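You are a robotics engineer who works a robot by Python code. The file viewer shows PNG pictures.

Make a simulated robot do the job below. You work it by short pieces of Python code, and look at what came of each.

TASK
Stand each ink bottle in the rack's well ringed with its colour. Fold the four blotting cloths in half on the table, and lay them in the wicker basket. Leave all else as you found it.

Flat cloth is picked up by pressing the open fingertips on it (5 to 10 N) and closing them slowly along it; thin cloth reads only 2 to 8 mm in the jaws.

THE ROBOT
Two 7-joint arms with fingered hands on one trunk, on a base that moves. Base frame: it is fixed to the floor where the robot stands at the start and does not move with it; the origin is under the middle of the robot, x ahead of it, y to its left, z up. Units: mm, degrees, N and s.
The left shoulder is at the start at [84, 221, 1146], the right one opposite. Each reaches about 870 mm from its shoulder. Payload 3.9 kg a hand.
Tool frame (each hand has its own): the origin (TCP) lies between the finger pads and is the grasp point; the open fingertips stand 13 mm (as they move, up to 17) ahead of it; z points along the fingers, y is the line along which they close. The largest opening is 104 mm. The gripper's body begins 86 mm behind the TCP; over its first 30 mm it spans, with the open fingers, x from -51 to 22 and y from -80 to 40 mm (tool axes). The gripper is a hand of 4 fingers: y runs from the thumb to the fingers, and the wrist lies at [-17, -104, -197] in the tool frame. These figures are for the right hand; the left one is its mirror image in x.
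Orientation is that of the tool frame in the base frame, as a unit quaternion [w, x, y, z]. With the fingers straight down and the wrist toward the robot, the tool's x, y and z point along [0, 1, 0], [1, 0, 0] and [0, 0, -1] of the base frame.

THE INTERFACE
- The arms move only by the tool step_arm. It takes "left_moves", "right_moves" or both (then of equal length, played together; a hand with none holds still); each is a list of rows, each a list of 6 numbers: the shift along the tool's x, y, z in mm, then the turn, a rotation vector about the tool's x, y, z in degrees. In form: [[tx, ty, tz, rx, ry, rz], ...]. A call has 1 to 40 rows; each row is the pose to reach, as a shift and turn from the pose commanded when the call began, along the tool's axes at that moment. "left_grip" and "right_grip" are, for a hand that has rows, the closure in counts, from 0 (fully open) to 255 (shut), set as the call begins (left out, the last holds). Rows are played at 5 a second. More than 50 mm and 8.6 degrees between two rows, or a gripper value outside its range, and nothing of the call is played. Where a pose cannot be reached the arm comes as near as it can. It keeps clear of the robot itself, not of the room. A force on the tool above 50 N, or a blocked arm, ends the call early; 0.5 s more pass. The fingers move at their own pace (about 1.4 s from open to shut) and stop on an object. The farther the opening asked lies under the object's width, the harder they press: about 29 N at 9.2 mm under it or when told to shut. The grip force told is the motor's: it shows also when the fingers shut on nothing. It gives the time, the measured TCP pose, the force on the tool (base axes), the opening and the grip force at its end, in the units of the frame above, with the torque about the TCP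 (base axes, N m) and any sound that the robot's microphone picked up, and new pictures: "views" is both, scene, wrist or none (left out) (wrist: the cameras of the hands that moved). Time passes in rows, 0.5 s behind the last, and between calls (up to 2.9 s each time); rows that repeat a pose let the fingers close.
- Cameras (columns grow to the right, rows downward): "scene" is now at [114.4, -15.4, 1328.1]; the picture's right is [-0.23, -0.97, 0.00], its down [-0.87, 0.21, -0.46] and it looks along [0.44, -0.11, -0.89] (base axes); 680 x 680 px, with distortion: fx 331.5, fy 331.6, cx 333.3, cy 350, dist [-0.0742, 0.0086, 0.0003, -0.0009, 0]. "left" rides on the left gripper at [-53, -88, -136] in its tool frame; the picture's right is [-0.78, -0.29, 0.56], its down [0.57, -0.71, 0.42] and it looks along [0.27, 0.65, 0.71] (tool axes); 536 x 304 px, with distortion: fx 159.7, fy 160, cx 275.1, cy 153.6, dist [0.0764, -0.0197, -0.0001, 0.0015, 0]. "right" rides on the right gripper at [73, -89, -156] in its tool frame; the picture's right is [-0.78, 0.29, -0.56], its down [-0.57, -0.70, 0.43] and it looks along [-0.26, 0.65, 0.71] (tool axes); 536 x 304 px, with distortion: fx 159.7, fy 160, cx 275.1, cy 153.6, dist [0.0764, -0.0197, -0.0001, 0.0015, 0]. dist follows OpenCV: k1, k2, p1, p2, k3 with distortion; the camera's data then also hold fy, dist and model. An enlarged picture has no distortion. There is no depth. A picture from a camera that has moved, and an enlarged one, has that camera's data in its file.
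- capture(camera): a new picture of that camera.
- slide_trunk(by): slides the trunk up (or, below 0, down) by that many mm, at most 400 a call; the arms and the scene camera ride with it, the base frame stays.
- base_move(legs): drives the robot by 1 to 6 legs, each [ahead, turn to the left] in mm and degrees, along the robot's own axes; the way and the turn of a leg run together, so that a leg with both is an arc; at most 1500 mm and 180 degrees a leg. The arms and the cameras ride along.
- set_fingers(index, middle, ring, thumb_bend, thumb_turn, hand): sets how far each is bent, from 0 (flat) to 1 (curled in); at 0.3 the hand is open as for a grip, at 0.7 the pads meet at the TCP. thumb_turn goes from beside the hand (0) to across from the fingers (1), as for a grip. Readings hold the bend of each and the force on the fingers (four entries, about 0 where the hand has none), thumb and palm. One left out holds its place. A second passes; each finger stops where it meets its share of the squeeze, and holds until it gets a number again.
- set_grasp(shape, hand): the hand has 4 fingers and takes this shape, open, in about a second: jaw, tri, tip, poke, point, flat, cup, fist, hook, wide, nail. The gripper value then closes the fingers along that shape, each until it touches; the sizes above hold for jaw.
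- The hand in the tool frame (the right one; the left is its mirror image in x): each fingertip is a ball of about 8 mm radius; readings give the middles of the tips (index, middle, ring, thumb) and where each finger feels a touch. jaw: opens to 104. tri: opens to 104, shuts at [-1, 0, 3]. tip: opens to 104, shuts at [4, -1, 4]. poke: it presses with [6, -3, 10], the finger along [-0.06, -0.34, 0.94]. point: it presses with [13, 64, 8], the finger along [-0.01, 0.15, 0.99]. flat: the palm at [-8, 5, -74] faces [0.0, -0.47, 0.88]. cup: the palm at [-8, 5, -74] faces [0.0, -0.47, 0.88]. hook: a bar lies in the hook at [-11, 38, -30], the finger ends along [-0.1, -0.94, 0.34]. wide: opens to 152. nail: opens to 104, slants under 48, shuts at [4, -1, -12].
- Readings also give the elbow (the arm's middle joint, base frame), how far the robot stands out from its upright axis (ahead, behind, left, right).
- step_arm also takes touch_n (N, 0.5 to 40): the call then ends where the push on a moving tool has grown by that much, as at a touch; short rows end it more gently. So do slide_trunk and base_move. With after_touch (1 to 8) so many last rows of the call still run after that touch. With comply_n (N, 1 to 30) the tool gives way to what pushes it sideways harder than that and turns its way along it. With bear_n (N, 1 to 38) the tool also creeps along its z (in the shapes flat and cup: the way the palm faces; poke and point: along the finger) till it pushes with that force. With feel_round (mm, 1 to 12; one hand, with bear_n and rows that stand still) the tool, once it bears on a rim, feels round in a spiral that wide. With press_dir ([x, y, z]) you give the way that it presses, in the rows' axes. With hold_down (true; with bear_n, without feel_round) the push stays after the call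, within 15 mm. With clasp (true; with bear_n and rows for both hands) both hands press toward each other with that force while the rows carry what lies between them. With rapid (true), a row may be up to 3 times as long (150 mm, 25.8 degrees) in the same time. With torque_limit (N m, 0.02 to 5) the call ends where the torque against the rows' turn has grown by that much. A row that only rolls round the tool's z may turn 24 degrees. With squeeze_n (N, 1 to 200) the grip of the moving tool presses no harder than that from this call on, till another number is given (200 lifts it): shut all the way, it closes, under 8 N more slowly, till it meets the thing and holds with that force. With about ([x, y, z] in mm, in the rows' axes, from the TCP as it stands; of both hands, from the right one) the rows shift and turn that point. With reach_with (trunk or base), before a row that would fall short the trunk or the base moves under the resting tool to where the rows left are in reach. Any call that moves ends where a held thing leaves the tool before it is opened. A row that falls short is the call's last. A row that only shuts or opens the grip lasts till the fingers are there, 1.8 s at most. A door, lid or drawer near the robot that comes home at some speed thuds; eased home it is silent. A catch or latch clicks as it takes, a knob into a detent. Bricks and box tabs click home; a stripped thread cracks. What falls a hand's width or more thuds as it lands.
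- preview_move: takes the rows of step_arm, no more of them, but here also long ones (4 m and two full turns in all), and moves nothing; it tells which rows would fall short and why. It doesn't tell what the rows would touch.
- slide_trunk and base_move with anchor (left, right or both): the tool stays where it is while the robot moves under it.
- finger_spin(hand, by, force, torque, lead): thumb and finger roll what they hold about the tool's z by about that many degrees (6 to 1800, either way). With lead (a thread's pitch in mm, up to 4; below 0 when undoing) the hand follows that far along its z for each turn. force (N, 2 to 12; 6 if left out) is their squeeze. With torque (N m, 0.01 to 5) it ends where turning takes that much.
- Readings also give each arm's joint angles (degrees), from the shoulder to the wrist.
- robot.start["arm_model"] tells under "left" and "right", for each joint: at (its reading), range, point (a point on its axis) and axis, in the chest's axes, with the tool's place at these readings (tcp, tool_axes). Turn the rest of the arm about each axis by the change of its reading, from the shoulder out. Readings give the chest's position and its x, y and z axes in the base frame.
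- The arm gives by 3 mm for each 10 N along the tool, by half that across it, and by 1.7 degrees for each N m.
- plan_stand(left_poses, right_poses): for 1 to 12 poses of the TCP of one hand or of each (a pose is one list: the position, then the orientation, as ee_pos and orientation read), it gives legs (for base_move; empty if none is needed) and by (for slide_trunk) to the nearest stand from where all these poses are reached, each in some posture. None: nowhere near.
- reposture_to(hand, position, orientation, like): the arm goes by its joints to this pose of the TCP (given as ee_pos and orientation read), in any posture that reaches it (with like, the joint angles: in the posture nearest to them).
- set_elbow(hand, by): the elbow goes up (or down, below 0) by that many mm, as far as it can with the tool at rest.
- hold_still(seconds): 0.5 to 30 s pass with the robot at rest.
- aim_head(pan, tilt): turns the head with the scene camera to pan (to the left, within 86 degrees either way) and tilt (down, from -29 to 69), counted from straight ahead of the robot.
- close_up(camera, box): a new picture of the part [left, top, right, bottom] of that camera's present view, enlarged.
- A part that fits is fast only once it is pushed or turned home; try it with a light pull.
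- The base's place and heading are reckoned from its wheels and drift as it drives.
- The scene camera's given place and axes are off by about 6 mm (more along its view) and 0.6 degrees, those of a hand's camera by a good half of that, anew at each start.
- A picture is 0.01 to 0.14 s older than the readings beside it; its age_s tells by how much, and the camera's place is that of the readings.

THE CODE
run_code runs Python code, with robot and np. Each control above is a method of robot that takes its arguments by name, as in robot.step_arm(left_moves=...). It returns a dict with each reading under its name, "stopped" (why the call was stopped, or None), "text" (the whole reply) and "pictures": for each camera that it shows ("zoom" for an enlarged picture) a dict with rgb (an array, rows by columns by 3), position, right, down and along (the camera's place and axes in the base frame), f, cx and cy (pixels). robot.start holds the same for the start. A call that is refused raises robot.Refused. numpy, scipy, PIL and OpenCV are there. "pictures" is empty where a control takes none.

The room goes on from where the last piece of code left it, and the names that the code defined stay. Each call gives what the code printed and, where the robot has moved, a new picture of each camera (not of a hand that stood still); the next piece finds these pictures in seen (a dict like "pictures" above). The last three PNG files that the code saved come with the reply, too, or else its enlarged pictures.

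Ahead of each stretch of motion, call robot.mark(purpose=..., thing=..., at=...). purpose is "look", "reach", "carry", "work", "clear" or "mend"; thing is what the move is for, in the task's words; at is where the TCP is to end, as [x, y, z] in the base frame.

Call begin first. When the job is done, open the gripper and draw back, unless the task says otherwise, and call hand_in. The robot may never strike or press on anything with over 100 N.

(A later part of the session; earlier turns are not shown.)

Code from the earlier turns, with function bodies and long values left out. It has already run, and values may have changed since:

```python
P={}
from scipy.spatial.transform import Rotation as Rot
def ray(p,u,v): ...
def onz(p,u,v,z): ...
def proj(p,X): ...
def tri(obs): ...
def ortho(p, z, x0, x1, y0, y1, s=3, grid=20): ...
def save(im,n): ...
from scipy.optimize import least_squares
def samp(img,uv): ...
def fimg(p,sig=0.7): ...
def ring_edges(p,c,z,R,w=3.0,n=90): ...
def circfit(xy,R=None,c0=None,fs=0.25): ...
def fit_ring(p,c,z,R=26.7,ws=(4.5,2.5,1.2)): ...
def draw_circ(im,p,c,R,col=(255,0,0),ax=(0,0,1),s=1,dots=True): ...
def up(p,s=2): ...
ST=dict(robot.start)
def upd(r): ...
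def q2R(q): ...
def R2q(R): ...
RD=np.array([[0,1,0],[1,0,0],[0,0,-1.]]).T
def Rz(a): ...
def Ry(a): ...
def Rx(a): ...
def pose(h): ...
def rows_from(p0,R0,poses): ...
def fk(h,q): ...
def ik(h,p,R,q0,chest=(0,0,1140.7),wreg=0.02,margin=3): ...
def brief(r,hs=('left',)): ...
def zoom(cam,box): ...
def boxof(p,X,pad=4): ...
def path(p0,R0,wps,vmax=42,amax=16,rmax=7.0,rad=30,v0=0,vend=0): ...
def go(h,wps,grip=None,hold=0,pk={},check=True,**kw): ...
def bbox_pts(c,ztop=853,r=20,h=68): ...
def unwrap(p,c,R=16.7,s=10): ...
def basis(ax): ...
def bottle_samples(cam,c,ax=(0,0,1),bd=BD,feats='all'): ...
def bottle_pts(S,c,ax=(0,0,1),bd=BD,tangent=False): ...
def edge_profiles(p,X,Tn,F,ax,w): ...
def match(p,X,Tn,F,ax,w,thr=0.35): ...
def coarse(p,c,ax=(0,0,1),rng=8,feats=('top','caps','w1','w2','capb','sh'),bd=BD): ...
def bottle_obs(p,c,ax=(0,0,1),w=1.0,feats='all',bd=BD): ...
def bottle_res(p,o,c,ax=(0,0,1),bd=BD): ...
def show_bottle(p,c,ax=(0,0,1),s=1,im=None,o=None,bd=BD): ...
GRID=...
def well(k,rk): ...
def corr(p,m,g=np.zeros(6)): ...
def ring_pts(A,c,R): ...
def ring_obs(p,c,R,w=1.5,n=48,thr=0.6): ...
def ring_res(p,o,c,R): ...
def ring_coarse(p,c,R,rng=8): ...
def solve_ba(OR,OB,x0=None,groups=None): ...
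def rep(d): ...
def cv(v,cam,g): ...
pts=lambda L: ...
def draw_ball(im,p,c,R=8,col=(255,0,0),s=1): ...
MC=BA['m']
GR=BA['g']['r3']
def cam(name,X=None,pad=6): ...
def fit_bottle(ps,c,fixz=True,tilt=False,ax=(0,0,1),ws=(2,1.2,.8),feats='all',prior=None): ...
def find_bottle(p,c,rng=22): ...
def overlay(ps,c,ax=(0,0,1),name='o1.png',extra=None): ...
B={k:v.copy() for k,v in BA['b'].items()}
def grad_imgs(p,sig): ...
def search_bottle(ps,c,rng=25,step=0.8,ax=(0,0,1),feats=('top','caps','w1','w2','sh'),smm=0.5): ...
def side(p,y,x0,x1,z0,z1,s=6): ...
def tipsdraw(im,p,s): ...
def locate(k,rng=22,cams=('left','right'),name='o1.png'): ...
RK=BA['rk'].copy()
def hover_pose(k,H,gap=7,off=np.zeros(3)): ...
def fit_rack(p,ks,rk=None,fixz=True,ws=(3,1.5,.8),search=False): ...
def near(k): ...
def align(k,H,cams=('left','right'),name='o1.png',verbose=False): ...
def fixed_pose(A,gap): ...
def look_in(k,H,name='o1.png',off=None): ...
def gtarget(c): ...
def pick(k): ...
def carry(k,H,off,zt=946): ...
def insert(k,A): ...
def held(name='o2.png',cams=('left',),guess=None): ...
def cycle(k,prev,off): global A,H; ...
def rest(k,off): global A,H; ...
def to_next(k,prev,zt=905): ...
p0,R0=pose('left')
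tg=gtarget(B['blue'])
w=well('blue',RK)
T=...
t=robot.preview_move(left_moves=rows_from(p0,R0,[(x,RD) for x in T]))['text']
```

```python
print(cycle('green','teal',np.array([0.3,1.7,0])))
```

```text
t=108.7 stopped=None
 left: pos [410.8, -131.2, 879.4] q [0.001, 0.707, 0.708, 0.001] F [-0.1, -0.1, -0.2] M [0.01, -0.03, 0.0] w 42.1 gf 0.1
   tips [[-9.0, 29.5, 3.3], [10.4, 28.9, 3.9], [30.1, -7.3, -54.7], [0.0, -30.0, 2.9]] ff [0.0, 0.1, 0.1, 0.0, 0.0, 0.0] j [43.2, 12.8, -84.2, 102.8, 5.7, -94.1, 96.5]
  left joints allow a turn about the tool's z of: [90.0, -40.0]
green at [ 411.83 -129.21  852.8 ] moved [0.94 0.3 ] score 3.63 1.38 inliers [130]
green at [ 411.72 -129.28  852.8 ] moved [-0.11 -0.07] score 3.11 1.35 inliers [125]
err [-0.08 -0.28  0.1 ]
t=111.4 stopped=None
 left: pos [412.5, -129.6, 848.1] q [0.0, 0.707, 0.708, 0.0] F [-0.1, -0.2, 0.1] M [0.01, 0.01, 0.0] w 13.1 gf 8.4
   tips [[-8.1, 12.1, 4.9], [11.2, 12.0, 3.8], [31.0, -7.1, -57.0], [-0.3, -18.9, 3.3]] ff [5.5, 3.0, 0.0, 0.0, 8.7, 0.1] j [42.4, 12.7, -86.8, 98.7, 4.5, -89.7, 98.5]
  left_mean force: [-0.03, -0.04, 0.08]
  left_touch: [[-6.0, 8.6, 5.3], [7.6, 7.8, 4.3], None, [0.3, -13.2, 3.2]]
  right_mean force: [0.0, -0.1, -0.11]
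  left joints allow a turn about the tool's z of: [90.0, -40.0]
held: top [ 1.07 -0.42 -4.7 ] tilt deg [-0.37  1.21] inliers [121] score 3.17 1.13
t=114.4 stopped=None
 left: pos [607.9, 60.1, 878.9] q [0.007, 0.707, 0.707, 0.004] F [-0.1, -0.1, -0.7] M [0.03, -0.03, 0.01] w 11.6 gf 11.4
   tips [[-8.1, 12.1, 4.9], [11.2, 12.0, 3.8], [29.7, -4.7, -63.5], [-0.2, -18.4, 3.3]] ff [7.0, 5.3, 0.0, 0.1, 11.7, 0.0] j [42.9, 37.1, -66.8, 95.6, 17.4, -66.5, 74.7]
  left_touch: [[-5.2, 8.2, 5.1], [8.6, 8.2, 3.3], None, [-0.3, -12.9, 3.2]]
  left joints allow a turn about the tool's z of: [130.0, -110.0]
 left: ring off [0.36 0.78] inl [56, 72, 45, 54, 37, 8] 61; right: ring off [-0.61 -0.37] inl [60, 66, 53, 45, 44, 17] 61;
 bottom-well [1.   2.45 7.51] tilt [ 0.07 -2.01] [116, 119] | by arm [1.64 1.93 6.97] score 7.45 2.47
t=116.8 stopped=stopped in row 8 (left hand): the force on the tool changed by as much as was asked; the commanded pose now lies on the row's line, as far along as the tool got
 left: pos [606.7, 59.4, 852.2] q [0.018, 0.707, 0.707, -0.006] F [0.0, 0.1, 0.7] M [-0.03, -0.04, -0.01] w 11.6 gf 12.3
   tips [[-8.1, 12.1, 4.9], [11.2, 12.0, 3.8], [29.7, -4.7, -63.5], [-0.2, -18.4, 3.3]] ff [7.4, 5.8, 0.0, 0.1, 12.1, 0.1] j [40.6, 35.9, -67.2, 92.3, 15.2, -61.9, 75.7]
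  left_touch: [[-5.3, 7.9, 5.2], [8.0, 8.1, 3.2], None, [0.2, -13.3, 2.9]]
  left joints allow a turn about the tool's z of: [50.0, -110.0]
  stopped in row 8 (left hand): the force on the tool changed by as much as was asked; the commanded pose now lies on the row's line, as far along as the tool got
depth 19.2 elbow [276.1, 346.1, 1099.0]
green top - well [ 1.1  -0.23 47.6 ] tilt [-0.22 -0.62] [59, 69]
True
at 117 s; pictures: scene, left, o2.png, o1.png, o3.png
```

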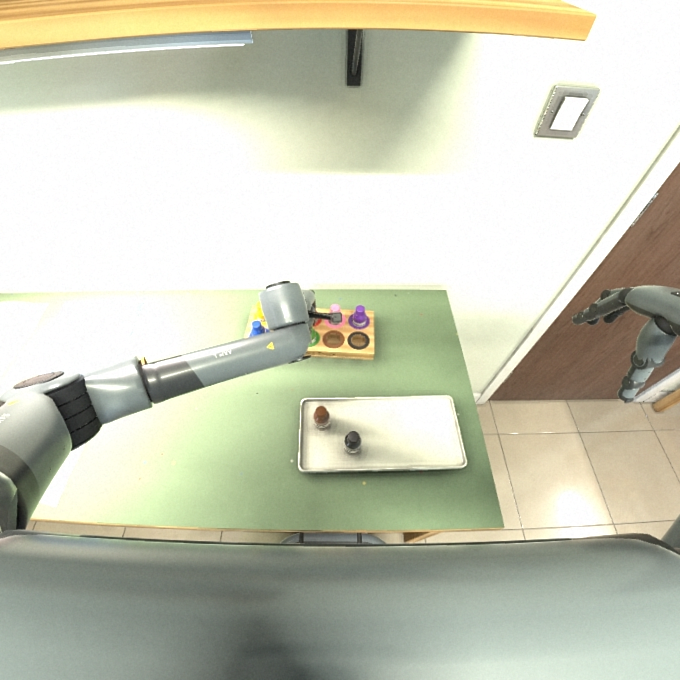

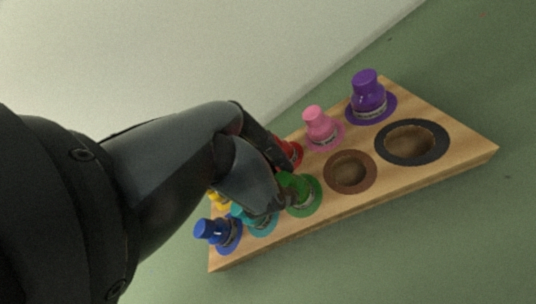

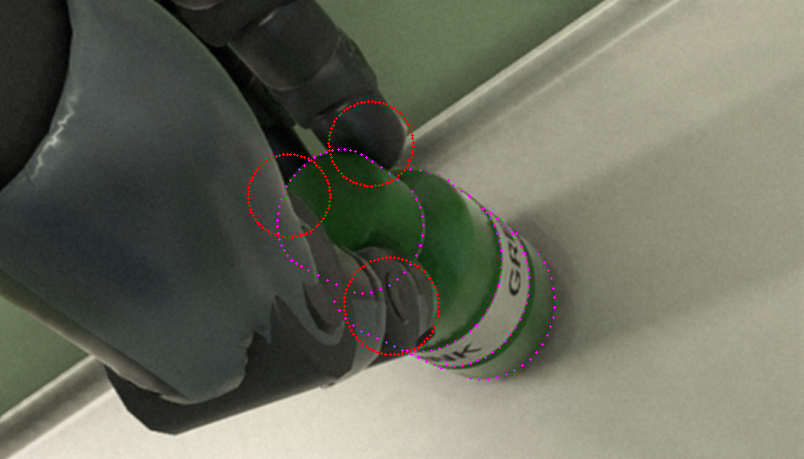

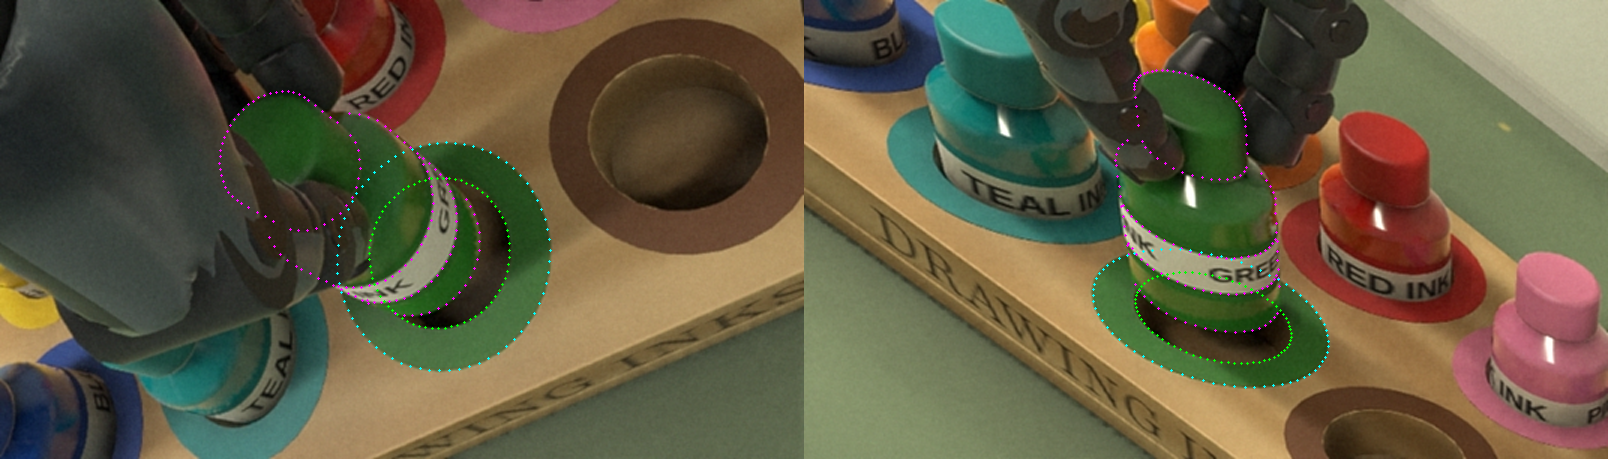

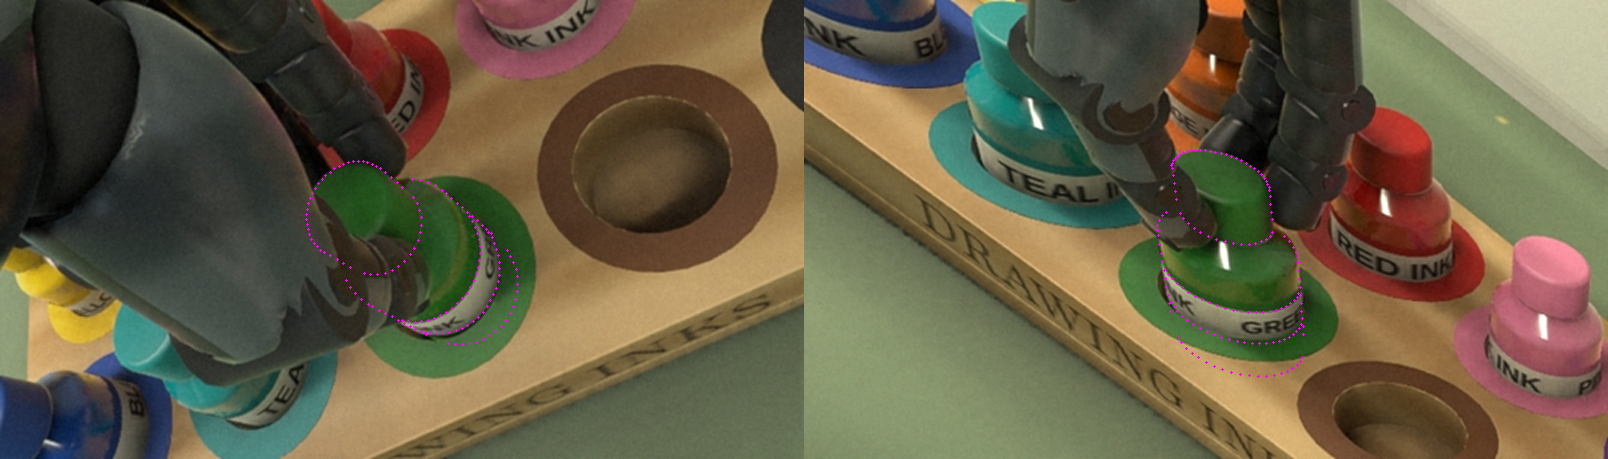

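```python
print(cycle('brown','green',np.array([0.5,1.3,0])))
```

```text
t=120.6 stopped=None
 left: pos [393.5, 23.7, 879.2] q [0.003, 0.707, 0.707, -0.002] F [0.1, 0.0, -0.1] M [0.01, 0.01, 0.0] w 43.0 gf 0.0
   tips [[-9.0, 29.2, 4.0], [11.0, 29.2, 4.1], [30.3, -6.9, -54.4], [0.3, -31.3, 3.3]] ff [0.1, 0.1, 0.0, 0.1, 0.1, 0.0] j [27.3, 41.2, -78.7, 127.0, -3.7, -87.6, 89.4]
  left joints allow a turn about the tool's z of: [90.0, -40.0]
brown at [393.21  23.87 852.8 ] moved [-0.34  0.54] score 4.18 1.91 inliers [137]
brown at [393.32  23.33 852.8 ] moved [ 0.11 -0.54] score 3.4 1.54 inliers [124]
err [ 0.02 -0.57 -0.3 ]
t=123.6 stopped=None
 left: pos [394.1, 23.4, 848.8] q [0.0, 0.707, 0.707, 0.001] F [-0.2, -0.1, 0.0] M [0.02, -0.01, 0.01] w 13.7 gf 8.0
   tips [[-7.9, 16.5, 4.7], [10.8, 13.8, 3.7], [29.8, -7.1, -56.9], [0.0, -16.4, 2.4]] ff [3.3, 4.7, 0.0, 0.0, 8.3, 0.0] j [26.1, 39.9, -80.3, 122.0, -6.1, -84.2, 90.4]
  left_mean force: [-0.13, 0.03, 0.21]
  left_touch: [[-5.1, 10.2, 3.8], [7.5, 9.5, 4.2], None, [1.4, -9.6, 2.1]]
  right_mean force: [0.11, -0.17, 0.02]
  left joints allow a turn about the tool's z of: [90.0, -60.0]
held: top [-0.07  2.4  -3.99] tilt deg [0.07 0.68] inliers [119] score 3.21 1.11
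t=126.2 stopped=None
 left: pos [600.3, -1.0, 879.1] q [0.002, 0.707, 0.707, 0.006] F [-0.1, 0.2, -0.7] M [-0.04, 0.0, -0.02] w 13.7 gf 12.5
   tips [[-7.9, 16.5, 4.7], [10.8, 13.8, 3.7], [30.0, -4.7, -64.7], [0.0, -16.4, 2.4]] ff [5.1, 6.9, 0.0, 0.0, 11.6, 0.0] j [44.4, 27.0, -67.1, 90.5, 14.5, -71.5, 75.5]
  left_touch: [[-5.4, 10.6, 3.6], [8.2, 9.7, 4.3], None, [-0.1, -10.4, 3.1]]
  left joints allow a turn about the tool's z of: [130.0, -90.0]
 left: ring off [-0.14 -0.03] inl [58, 57, 23, 52, 37, 7] 61; right: ring off [-0.27 -0.42] inl [62, 68, 52, 50, 40, 21] 58;
 bottom-well [-0.24  0.04  8.76] tilt [-0.16 -0.3 ] [113, 114] | by arm [0.91 0.67 6.51] score 6.96 2.47
t=128.4 stopped=stopped in row 8 (left hand): the force on the tool changed by as much as was asked; the commanded pose now lies on the row's line, as far along as the tool got
 left: pos [600.9, -0.8, 852.6] q [0.006, 0.707, 0.707, 0.003] F [-0.1, -0.2, 0.5] M [0.0, -0.04, 0.0] w 12.7 gf 12.4
   tips [[-8.5, 14.8, 4.4], [10.8, 13.8, 3.7], [30.0, -4.7, -64.7], [0.0, -16.4, 2.4]] ff [5.0, 7.4, 0.0, 0.1, 11.4, 0.1] j [43.5, 26.0, -69.0, 86.7, 13.0, -67.5, 77.1]
  left_touch: [[-4.7, 10.6, 3.9], [8.0, 9.4, 3.5], None, [0.0, -10.3, 3.6]]
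  left joints allow a turn about the tool's z of: [120.0, -90.0]
  stopped in row 8 (left hand): the force on the tool changed by as much as was asked; the commanded pose now lies on the row's line, as far along as the tool got
depth 17.7 elbow [291.1, 298.0, 1089.1]
brown top - well [ 2.71  1.19 45.54] tilt [0.43 0.08] [54, 56]
True
at 128 s; pictures: scene, left, o2.png, o1.png, o3.png
```

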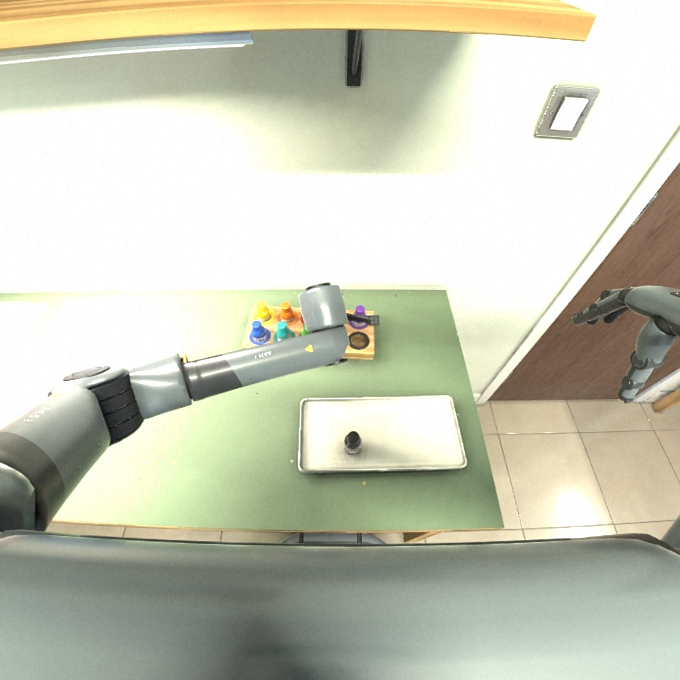

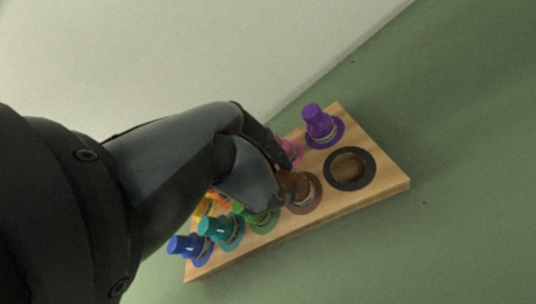

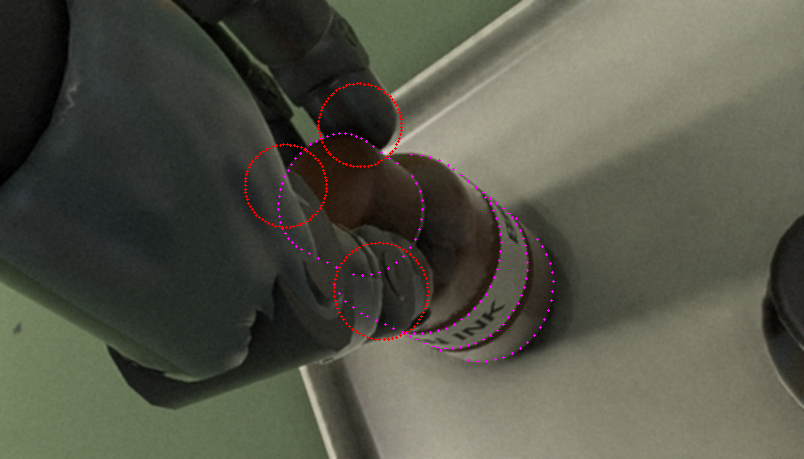

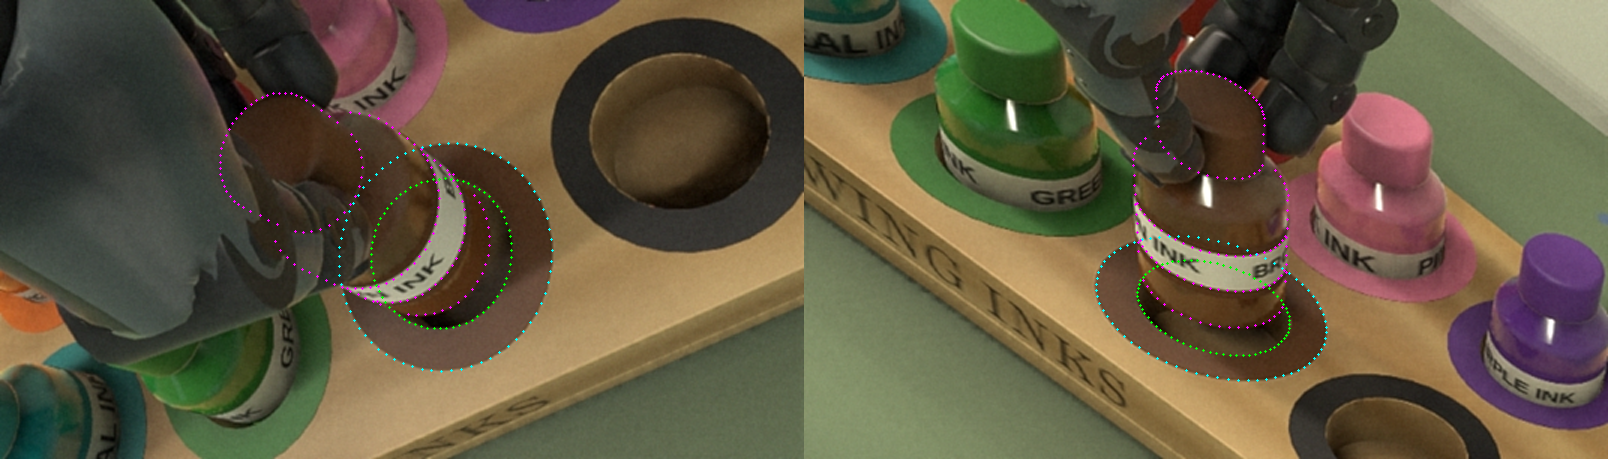

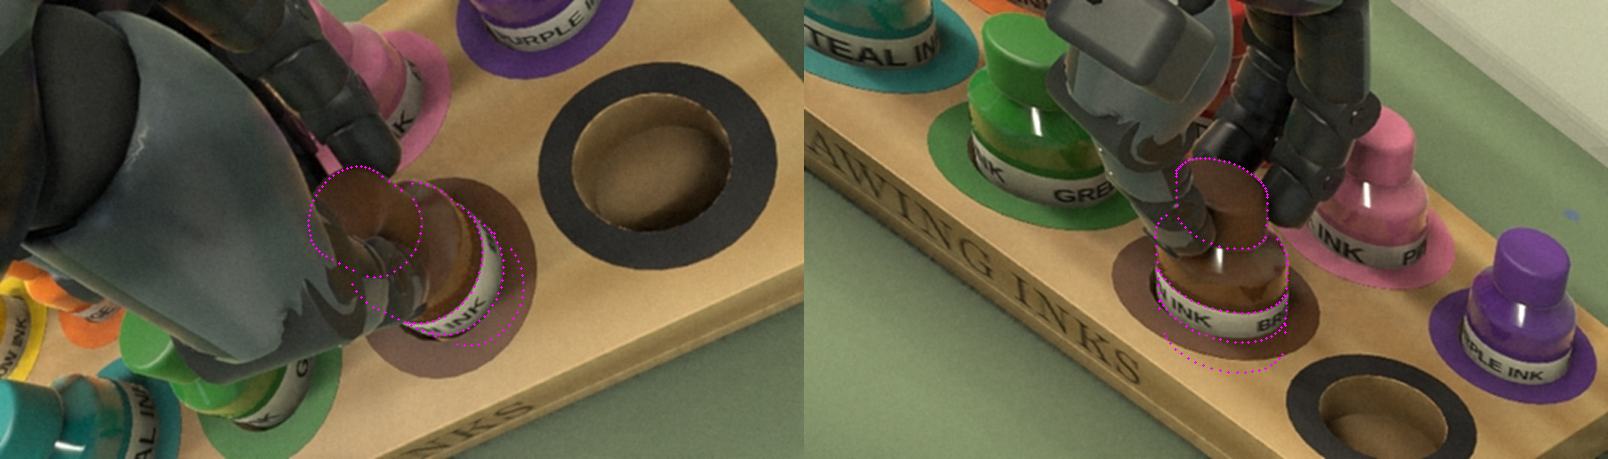

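```python
print(cycle('black','brown',np.array([0.5,0.8,0])))
```

```text
t=132.5 stopped=None
 left: pos [340.4, -39.8, 881.0] q [0.001, 0.707, 0.707, -0.001] F [0.4, 0.0, -0.2] M [0.0, 0.03, -0.02] w 42.1 gf 0.1
   tips [[-8.7, 28.7, 4.7], [11.7, 29.6, 4.1], [29.1, -6.9, -53.7], [-0.2, -30.9, 3.2]] ff [0.1, 0.0, 0.0, 0.0, 0.0, 0.0] j [28.3, 28.2, -86.2, 123.6, -8.1, -98.1, 93.6]
  left joints allow a turn about the tool's z of: [100.0, -40.0]
black at [340.62 -39.94 852.8 ] moved [-0.27 -0.26] score 4.2 1.36 inliers [130]
black at [340.91 -39.52 852.8 ] moved [0.28 0.42] score 3.33 1.49 inliers [108]
err [-0.09  0.08  0.1 ]
t=135.3 stopped=None
 left: pos [341.9, -40.0, 847.9] q [0.001, 0.707, 0.707, -0.001] F [-0.1, -0.2, -0.1] M [0.02, -0.05, 0.02] w 14.3 gf 11.8
   tips [[-7.8, 16.6, 3.7], [10.1, 15.0, 4.1], [29.7, -7.2, -57.8], [0.1, -15.3, 2.4]] ff [5.3, 5.5, 0.1, 0.1, 10.7, 0.1] j [27.8, 28.3, -88.2, 118.8, -9.4, -93.4, 95.9]
  left_mean force: [-0.06, -0.24, -0.01]
  left_touch: [[-5.0, 10.4, 3.4], [8.5, 10.5, 3.9], None, [0.1, -8.5, 3.3]]
  right_mean force: [0.15, -0.09, -0.09]
  left joints allow a turn about the tool's z of: [190.0, -50.0]
held: top [ 0.03  3.4  -4.9 ] tilt deg [-0.43  0.81] inliers [108] score 3.18 1.08
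t=138.4 stopped=None
 left: pos [595.4, -62.5, 878.5] q [0.004, 0.708, 0.706, 0.005] F [0.0, -0.3, -0.9] M [0.04, -0.02, 0.04] w 14.0 gf 11.5
   tips [[-7.2, 15.3, 3.2], [10.1, 15.0, 4.1], [30.2, -5.1, -63.3], [-0.3, -16.2, 2.5]] ff [6.7, 5.9, 0.1, 0.0, 11.6, 0.1] j [47.0, 17.1, -68.4, 82.7, 12.8, -73.3, 77.2]
  left_touch: [[-5.1, 11.5, 4.0], [8.6, 10.0, 3.6], None, [0.0, -9.6, 3.0]]
  left joints allow a turn about the tool's z of: [120.0, -60.0]
 left: ring off [0.46 1.41] inl [61, 44, 34, 6] 57; right: ring off [-0.44 -0.23] inl [61, 56, 34, 23] 65;
 bottom-well [-0.93 -1.66  7.61] tilt [ 0.12 -0.08] [116, 109] | by arm [0.62 0.46 6.83] score 6.8 2.27
t=140.7 stopped=stopped in row 8 (left hand): the force on the tool changed by as much as was asked; the commanded pose now lies on the row's line, as far along as the tool got
 left: pos [596.1, -61.9, 851.2] q [0.004, 0.708, 0.706, 0.005] F [0.3, -0.1, 0.2] M [-0.03, -0.02, 0.0] w 14.3 gf 12.1
   tips [[-7.2, 15.3, 3.2], [10.9, 14.5, 4.0], [30.2, -5.1, -63.3], [-0.3, -16.2, 2.5]] ff [6.3, 6.8, 0.0, 0.1, 11.6, 0.0] j [45.7, 15.7, -69.6, 78.6, 11.0, -69.7, 78.1]
  left_touch: [[-5.5, 10.9, 3.4], [7.7, 9.2, 4.0], None, [1.4, -9.2, 2.9]]
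  left joints allow a turn about the tool's z of: [110.0, -60.0]
  stopped in row 8 (left hand): the force on the tool changed by as much as was asked; the commanded pose now lies on the row's line, as far along as the tool got
depth 19.7 elbow [297.9, 245.2, 1083.0]
black top - well [ 0.03 -0.71 48.17] tilt [-0.25 -1.28] [52, 49]
True
at 141 s; pictures: scene, left, o2.png, o1.png, o3.png
```

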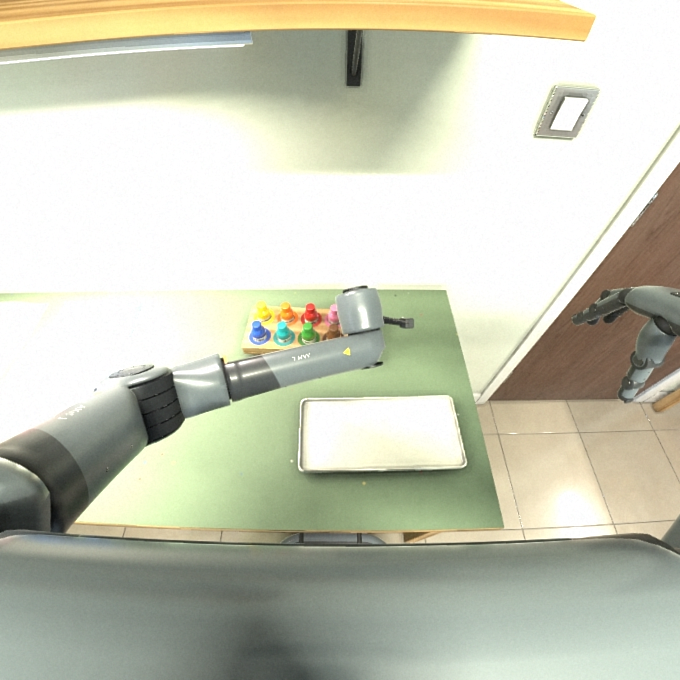

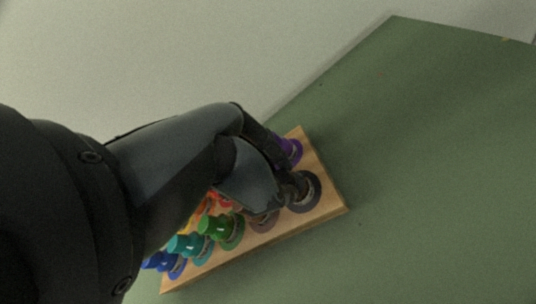

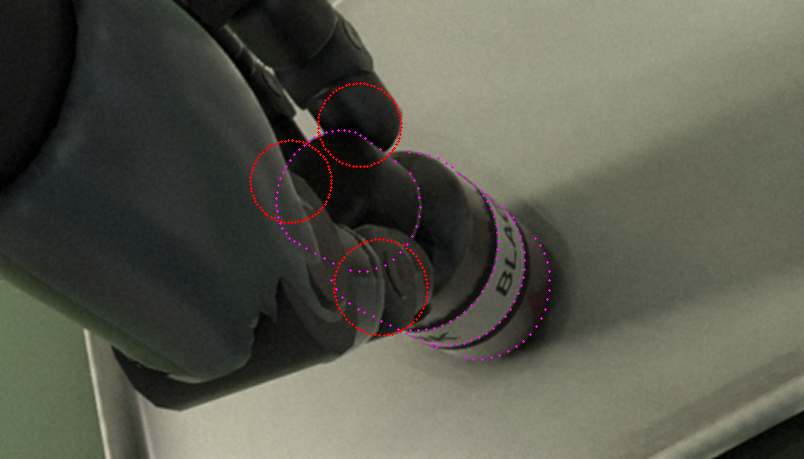

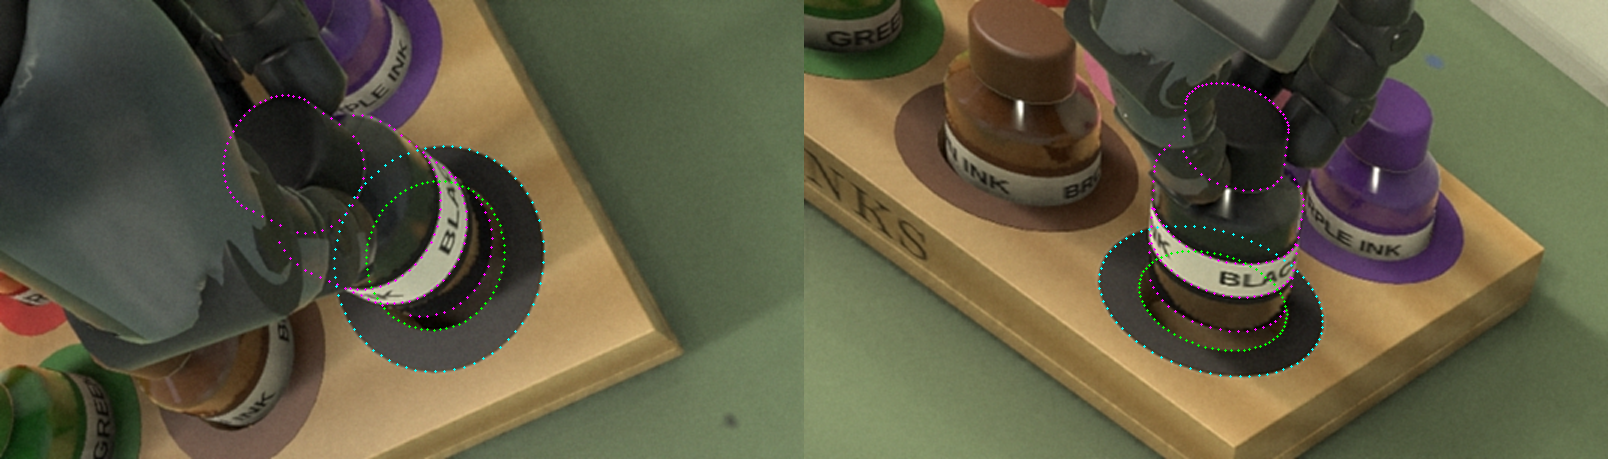

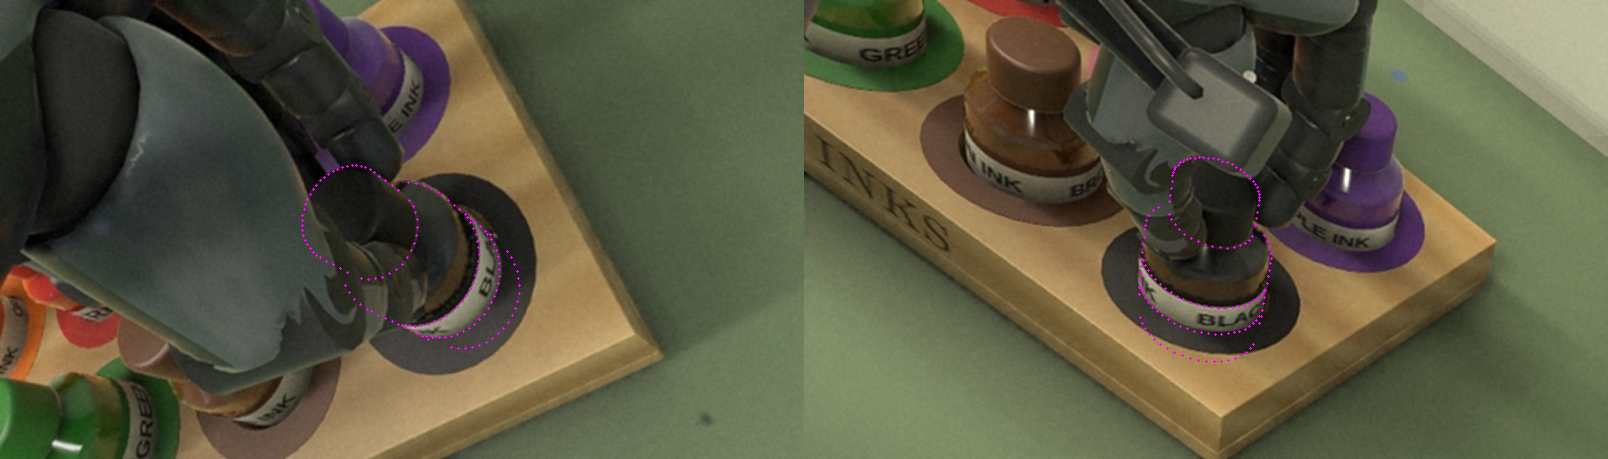

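```python
ZTAB=779.4
p=corr(P['z_cl'],MC['scene'])
for n,u,v,z in [('table NL',28,262,ZTAB),('table FL',346,178,ZTAB),('basket bottom near-right',130,332,ZTAB),('basket bottom far-right',341,263,ZTAB),
   ('A near-left',116,355,ZTAB),('A far-left',282,300,ZTAB),('A near-right',177,442,ZTAB),('A far-right',348,385,ZTAB),('B near-left',305,289,ZTAB),('B far-left',437,247,ZTAB),('B far-right',525,303,ZTAB),('B near-right',385,355,ZTAB),('C near-left',199,461,ZTAB)]:
    print(n,onz(p,u,v,z))
for z in (820,830,840):
    print(z,[onz(p,u,v,z)[:2].round() for u,v in [(55,224),(254,175),(338,230),(119,297)]])
s=corr(P['s4'],MC['scene'])
print('edge',onz(s,503,528,ZTAB),onz(s,60,522,ZTAB),'back',onz(s,447,290,ZTAB),onz(s,10,294,ZTAB),'cloth',onz(s,56,505,ZTAB),onz(s,88,440,ZTAB))
s1=corr(P['s1'],MC['scene']); print('bin',onz(s1,38,458,300),onz(s1,38,458,400),onz(s1,55,505,0))
print(ST['stands out'],ST['robot x, y, heading'])
save(up(P['s1'],2)[700:1360,0:600],'o1.png')
```

```text
table NL [ 191.41 1490.03  779.4 ]
table FL [ 801.34 1472.11  779.4 ]
basket bottom near-right [ 252.02 1145.33  779.4 ]
basket bottom far-right [ 601.47 1137.22  779.4 ]
A near-left [ 216.62 1095.55  779.4 ]
A far-left [ 467.53 1086.27  779.4 ]
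A near-right [213.37 849.81 779.4 ]
A far-right [433.15 818.39 779.4 ]
B near-left [ 511.94 1094.87  779.4 ]
B far-left [ 761.88 1080.84  779.4 ]
B far-right [755.01 830.51 779.4 ]
B near-right [509.58 847.89 779.4 ]
C near-left [220.69 798.31 779.4 ]
820 [array([ 257., 1515.]), array([ 621., 1505.]), array([ 623., 1173.]), array([ 261., 1179.])]
830 [array([ 255., 1488.]), array([ 612., 1478.]), array([ 614., 1152.]), array([ 258., 1158.])]
840 [array([ 252., 1461.]), array([ 602., 1451.]), array([ 604., 1131.]), array([ 256., 1137.])]
edge [ 183.   -320.64  779.4 ] [184.36 531.28 779.4 ] back [ 796.4  -327.67  779.4 ] [799.76 995.99 779.4 ] cloth [214.89 553.29 779.4 ] [350.74 537.53 779.4 ]
bin [-351.04 1215.51  300.  ] [-307.28 1106.25  400.  ] [-449.33 1234.56    0.  ]
[650.0, 240.0, 310.0, 480.0] [-2.5, -4.3, -0.2]
at 141 s; pictures: o1.png
```

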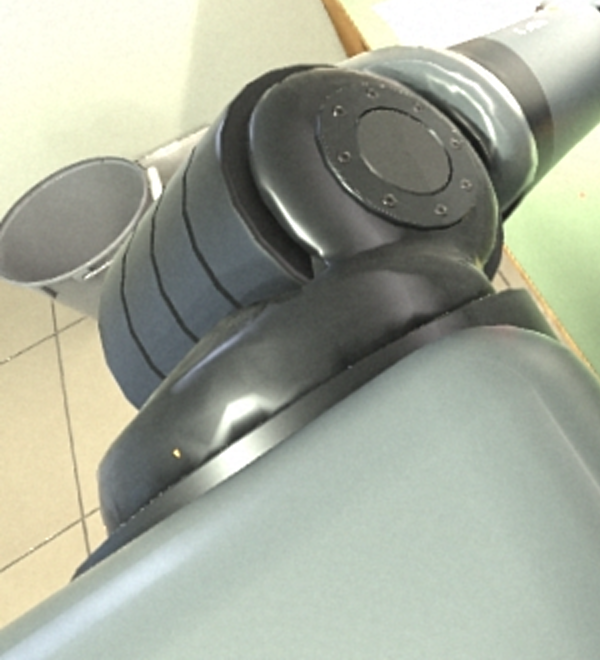

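```python
pr=cam('right'); 
z1=zoom('right',[0,220,160,303]); z2=zoom('scene',[250,500,460,570])
save(np.clip(up(z1,2)*1.8,0,255).astype(np.uint8),'o1.png'); save(z2['rgb'][230:450],'o2.png')
P['zbase_r']=corr(z1,MC['right'],GR); P['zbase_s']=corr(z2,MC['scene'])
```

```text
at 141 s; pictures: o1.png, o2.png
```

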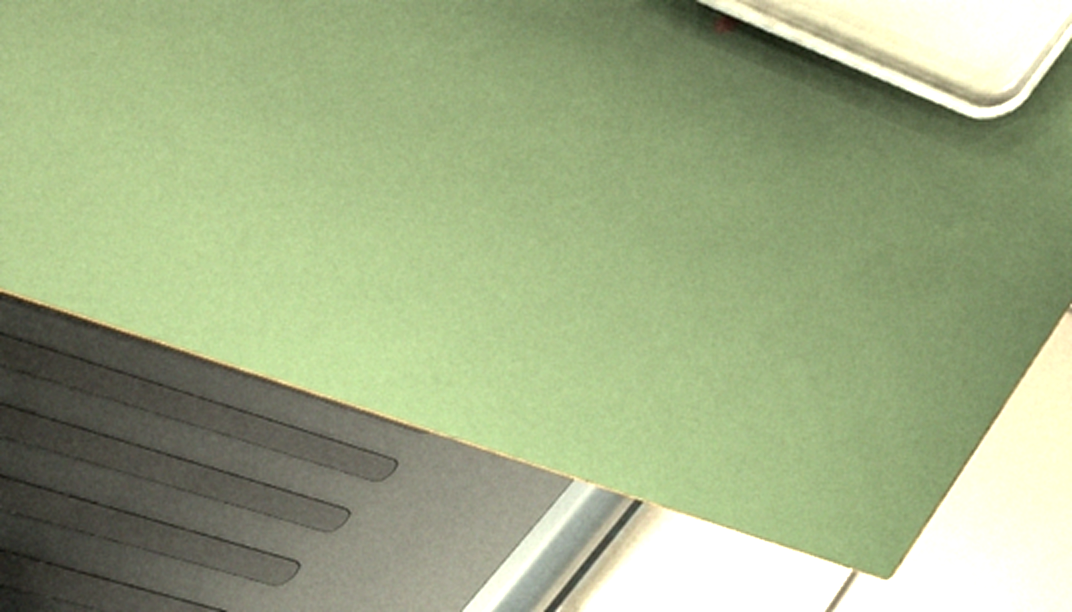

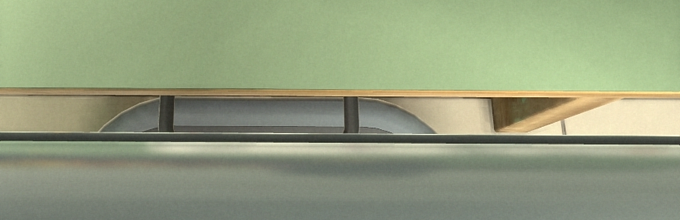

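```python
a,b=P['zbase_r'],P['zbase_s']
for z in (150,200,250,300,350):
    print(z,'side',onz(a,655/2,507/2,z)[:2],onz(a,560/2,610/2,z)[:2],'| front',onz(b,355,328,z)[:2],onz(b,435,363,z)[:2],onz(b,160,328,z)[:2],onz(b,100,361,z)[:2])
print('leg foot',onz(b,494,361,0),onz(b,525,362,0),onz(b,492,328,0))
Q=R2q(RD)
def ps_(L): return [[float(x) for x in p]+[float(x) for x in Q] for p in L]
r=robot.plan_stand(left_poses=ps_([(240,1070,795),(740,1070,795),(500,1380,830),(330,1380,830)]),right_poses=ps_([(240,570,795),(740,570,795),(500,1180,830)]))
print(r['text'])
r=robot.plan_stand(left_poses=ps_([(240,1070,795),(740,1070,795),(240,570,795),(740,570,795),(500,1380,830),(330,1380,830)]))
print(r['text'])
```

```text
150 side [  80.62 -222.25] [  28.15 -216.15] | front [232.48 -95.45] [ 198.96 -181.66] [232.36 122.32] [200.62 186.45]
200 side [  88.78 -225.12] [  38.65 -219.29] | front [228.34 -91.98] [ 196.1  -174.91] [228.23 117.5 ] [197.69 179.2 ]
250 side [  96.94 -227.99] [  49.16 -222.44] | front [224.21 -88.51] [ 193.24 -168.16] [224.1  112.69] [194.77 171.95]
300 side [ 105.11 -230.86] [  59.66 -225.58] | front [220.07 -85.04] [ 190.38 -161.42] [219.97 107.88] [191.84 164.7 ]
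350 side [ 113.27 -233.73] [  70.16 -228.72] | front [215.93 -81.58] [ 187.52 -154.67] [215.84 103.07] [188.92 157.45]
leg foot [ 209.7  -274.23    0.  ] [ 208.67 -311.98    0.  ] [ 244.97 -276.07    0.  ]
legs: None
by: None
legs: [[0.0, -90.0], [-900.0, 0.0], [0.0, 30.0]]
by: -100.0
at 141 s; pictures: scene
```

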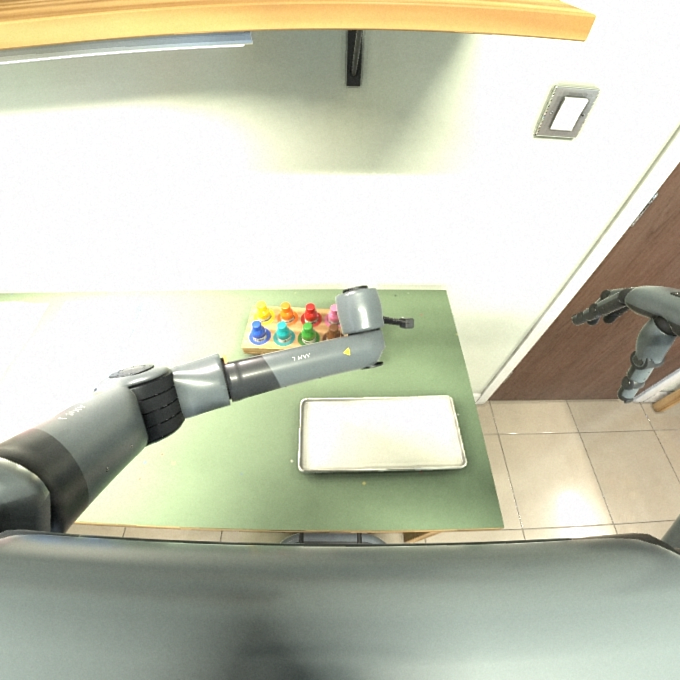

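```python
p0,R0=pose('left')
robot.mark(purpose='clear', thing='black ink bottle', at=[410,170,950])
upd(robot.step_arm(left_moves=[[0]*6],left_grip=150))
r=brief(go('left',[(np.r_[p0[:2],925],R0,45),((410,170,950),RD)]))
print(ST['left_elbow'],ST['stands out'])
X=np.array([well(j,RK)+[a*28,b*28,z] for j in GRID for a in(-1,1) for b in(-1,1) for z in (0,50)])
ps=cam('scene',X,10); pr=cam('right',X,6)
for k in GRID:
    w=well(k,RK); c,a,g=fit_bottle([ps,pr],w+[0,0,48],fixz=False,tilt=True,ws=(2,1.5,1,.8),feats=('top','caps','capb','w1','sh'))
    print(k,(c-w).round(1),np.degrees(a[:2]).round(1),g)
save(ps['rgb'][150:520],'o1.png'); save(up(pr,2),'o2.png')
# the right arm's mirror posture
ql=np.array(ST['left_joint angles']); ch=np.array(ST['chest position'])
import itertools
for s in itertools.product((1,-1),repeat=3):
    q0=ql*np.array([1,1,-1,1,*s]); a,b,pts,ax=fk('right',q0)
    print(s,a+ch,round(np.degrees(Rot.from_matrix(RD.T@b).magnitude()),1),pts[3]+ch)
```

```text
t=145.2 stopped=None
 left: pos [409.6, 170.0, 949.7] q [0.003, 0.709, 0.705, -0.002] F [-0.1, 0.1, -0.1] M [-0.01, -0.03, -0.02] w 41.3 gf 0.0
   tips [[-8.8, 28.8, 3.9], [10.7, 28.5, 3.9], [30.2, -6.6, -53.4], [-0.2, -30.0, 3.1]] ff [0.0, 0.0, 0.0, 0.0, 0.1, 0.0] j [-1.2, 57.7, -40.4, 144.0, 6.5, -78.3, 64.4]
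  left joints allow a turn about the tool's z of: [260.0, -40.0]
[87.9, 457.0, 1101.0] [480.0, 240.0, 530.0, 480.0]
black [-0.8  0.7 47.5] [-1.4 -0.4] [77, 71]
brown [ 0.5 -0.8 47.6] [-0.5 -0.6] [74, 70]
green [ 1.  -0.2 47.1] [-0.8 -0.5] [73, 71]
teal [ 0.3 -0.5 47.7] [-0.7 -0.9] [80, 69]
blue [ 0.3 -0.2 47.2] [-0.8 -0.8] [82, 74]
purple [ 0.8 -0.4 47.2] [-1.  -0.4] [75, 60]
pink [ 0.6 -0.3 47.5] [-0.9 -0.1] [67, 66]
red [ 0.6 -0.3 47.1] [-1.  -0.5] [76, 69]
orange [ 0.5 -0.1 47.3] [-0.5 -0.7] [71, 72]
yellow [ 0.8 -0.2 47.3] [-0.3 -0.1] [69, 70]
(1, 1, 1) [ 419.19 -485.78 1448.37] 80.7 [  87.59 -478.2  1133.49]
(1, 1, -1) [ 374.11 -535.13 1468.36] 110.4 [  87.59 -478.2  1133.49]
(1, -1, 1) [ 125.64 -171.49 1430.31] 167.4 [  87.59 -478.2  1133.49]
(1, -1, -1) [ 108.18 -192.53 1494.5 ] 130.0 [  87.59 -478.2  1133.49]
(-1, 1, 1) [ 384.93 -501.37 1479.76] 91.4 [  87.59 -478.2  1133.49]
(-1, 1, -1) [ 330.24 -540.17 1499.  ] 115.9 [  87.59 -478.2  1133.49]
(-1, -1, 1) [ 153.53 -147.82 1397.73] 164.0 [  87.59 -478.2  1133.49]
(-1, -1, -1) [ 126.45 -158.31 1461.16] 122.0 [  87.59 -478.2  1133.49]
at 145 s; pictures: scene, left, o1.png, o2.png
```

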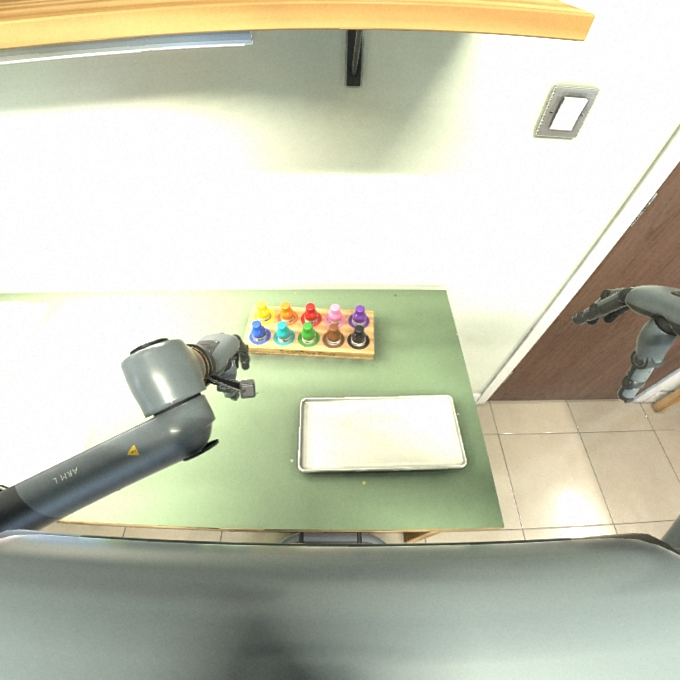

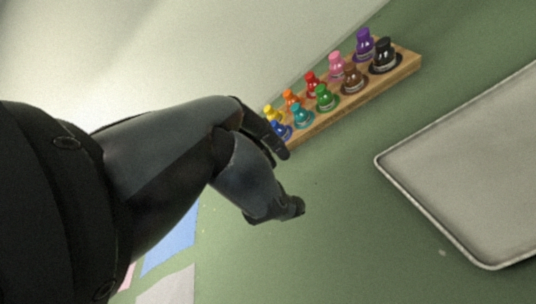

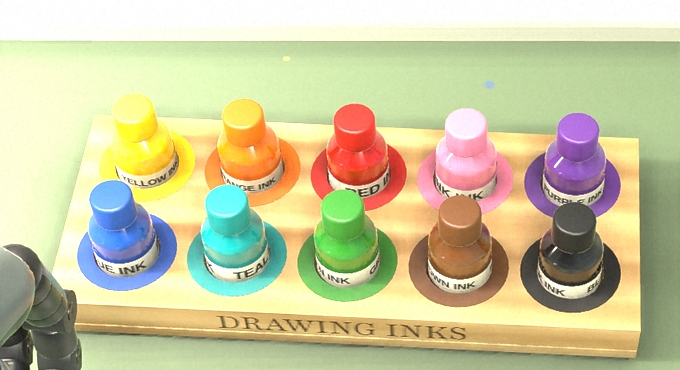

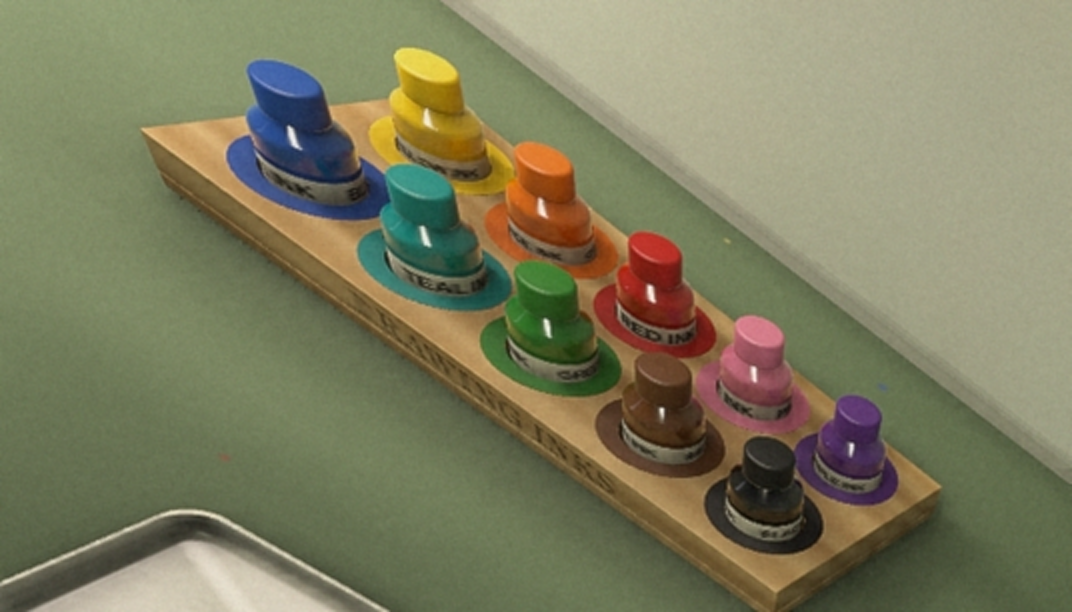

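```python
ql=np.array([28,28,-70,118,-3,-88,85.]); a,b,pts,ax=fk('left',ql); M=np.diag([1,-1,1.])
bm=M@b@np.diag([-1,1,1.]); print(a+ch,pts[3]+ch)
sols=[]
for s in itertools.product((1,-1),repeat=4):
    q0=ql*np.array([1,1,s[3],1,*s[:3]])
    f=lambda q:np.r_[fk('right',q)[0]-M@a,3*Rot.from_matrix(bm.T@fk('right',q)[1]).as_rotvec(degrees=True),fk('right',q)[2][3]-M@pts[3]]
    r=least_squares(f,q0)
    if r.cost<50: sols.append(tuple(((r.x+180)%360-180).round()))
print(set(sols))
```

```text
[443.62 -35.78 909.71] [ 224.16  321.77 1042.87]
{(np.float64(33.0), np.float64(18.0), np.float64(131.0), np.float64(-96.0), np.float64(6.0), np.float64(78.0), np.float64(-116.0)), (np.float64(32.0), np.float64(17.0), np.float64(110.0), np.float64(-96.0), np.float64(177.0), np.float64(-78.0), np.float64(86.0)), (np.float64(26.0), np.float64(27.0), np.float64(-48.0), np.float64(117.0), np.float64(-174.0), np.float64(88.0), np.float64(-115.0)), (np.float64(28.0), np.float64(28.0), np.float64(-70.0), np.float64(118.0), np.float64(-3.0), np.float64(-88.0), np.float64(85.0))}
at 145 s; pictures: none, as the robot has not moved
```

```python
robot.mark(purpose='look', thing='way to the blotting cloths', at=[410,170,950])
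r=upd(robot.aim_head(pan=85,tilt=50)); P['s5']=r['pictures']['scene']; print({k:v for k,v in P['s5'].items() if k!='rgb'})
pl=cam('left',np.array([(215,540,780),(760,540,780),(760,1090,780),(215,1090,780)]),0); P['l5_cl']=pl
save(ortho(pl,ZTAB,170,820,480,1200,1,50),'o1.png')
```

```text
{'position': array([  57.3,   80.3, 1475.7]), 'right': array([ 1.  , -0.09, -0.  ]), 'down': array([-0.07, -0.76, -0.64]), 'along': array([ 0.06,  0.64, -0.77]), 'f': 331.5, 'cx': 333.3, 'cy': 350.0, 'fy': 331.6, 'dist': array([-0.07,  0.01,  0.  , -0.  ,  0.  ]), 'model': 'radial', 'age_s': 0.125}
at 147 s; pictures: scene, o1.png
```

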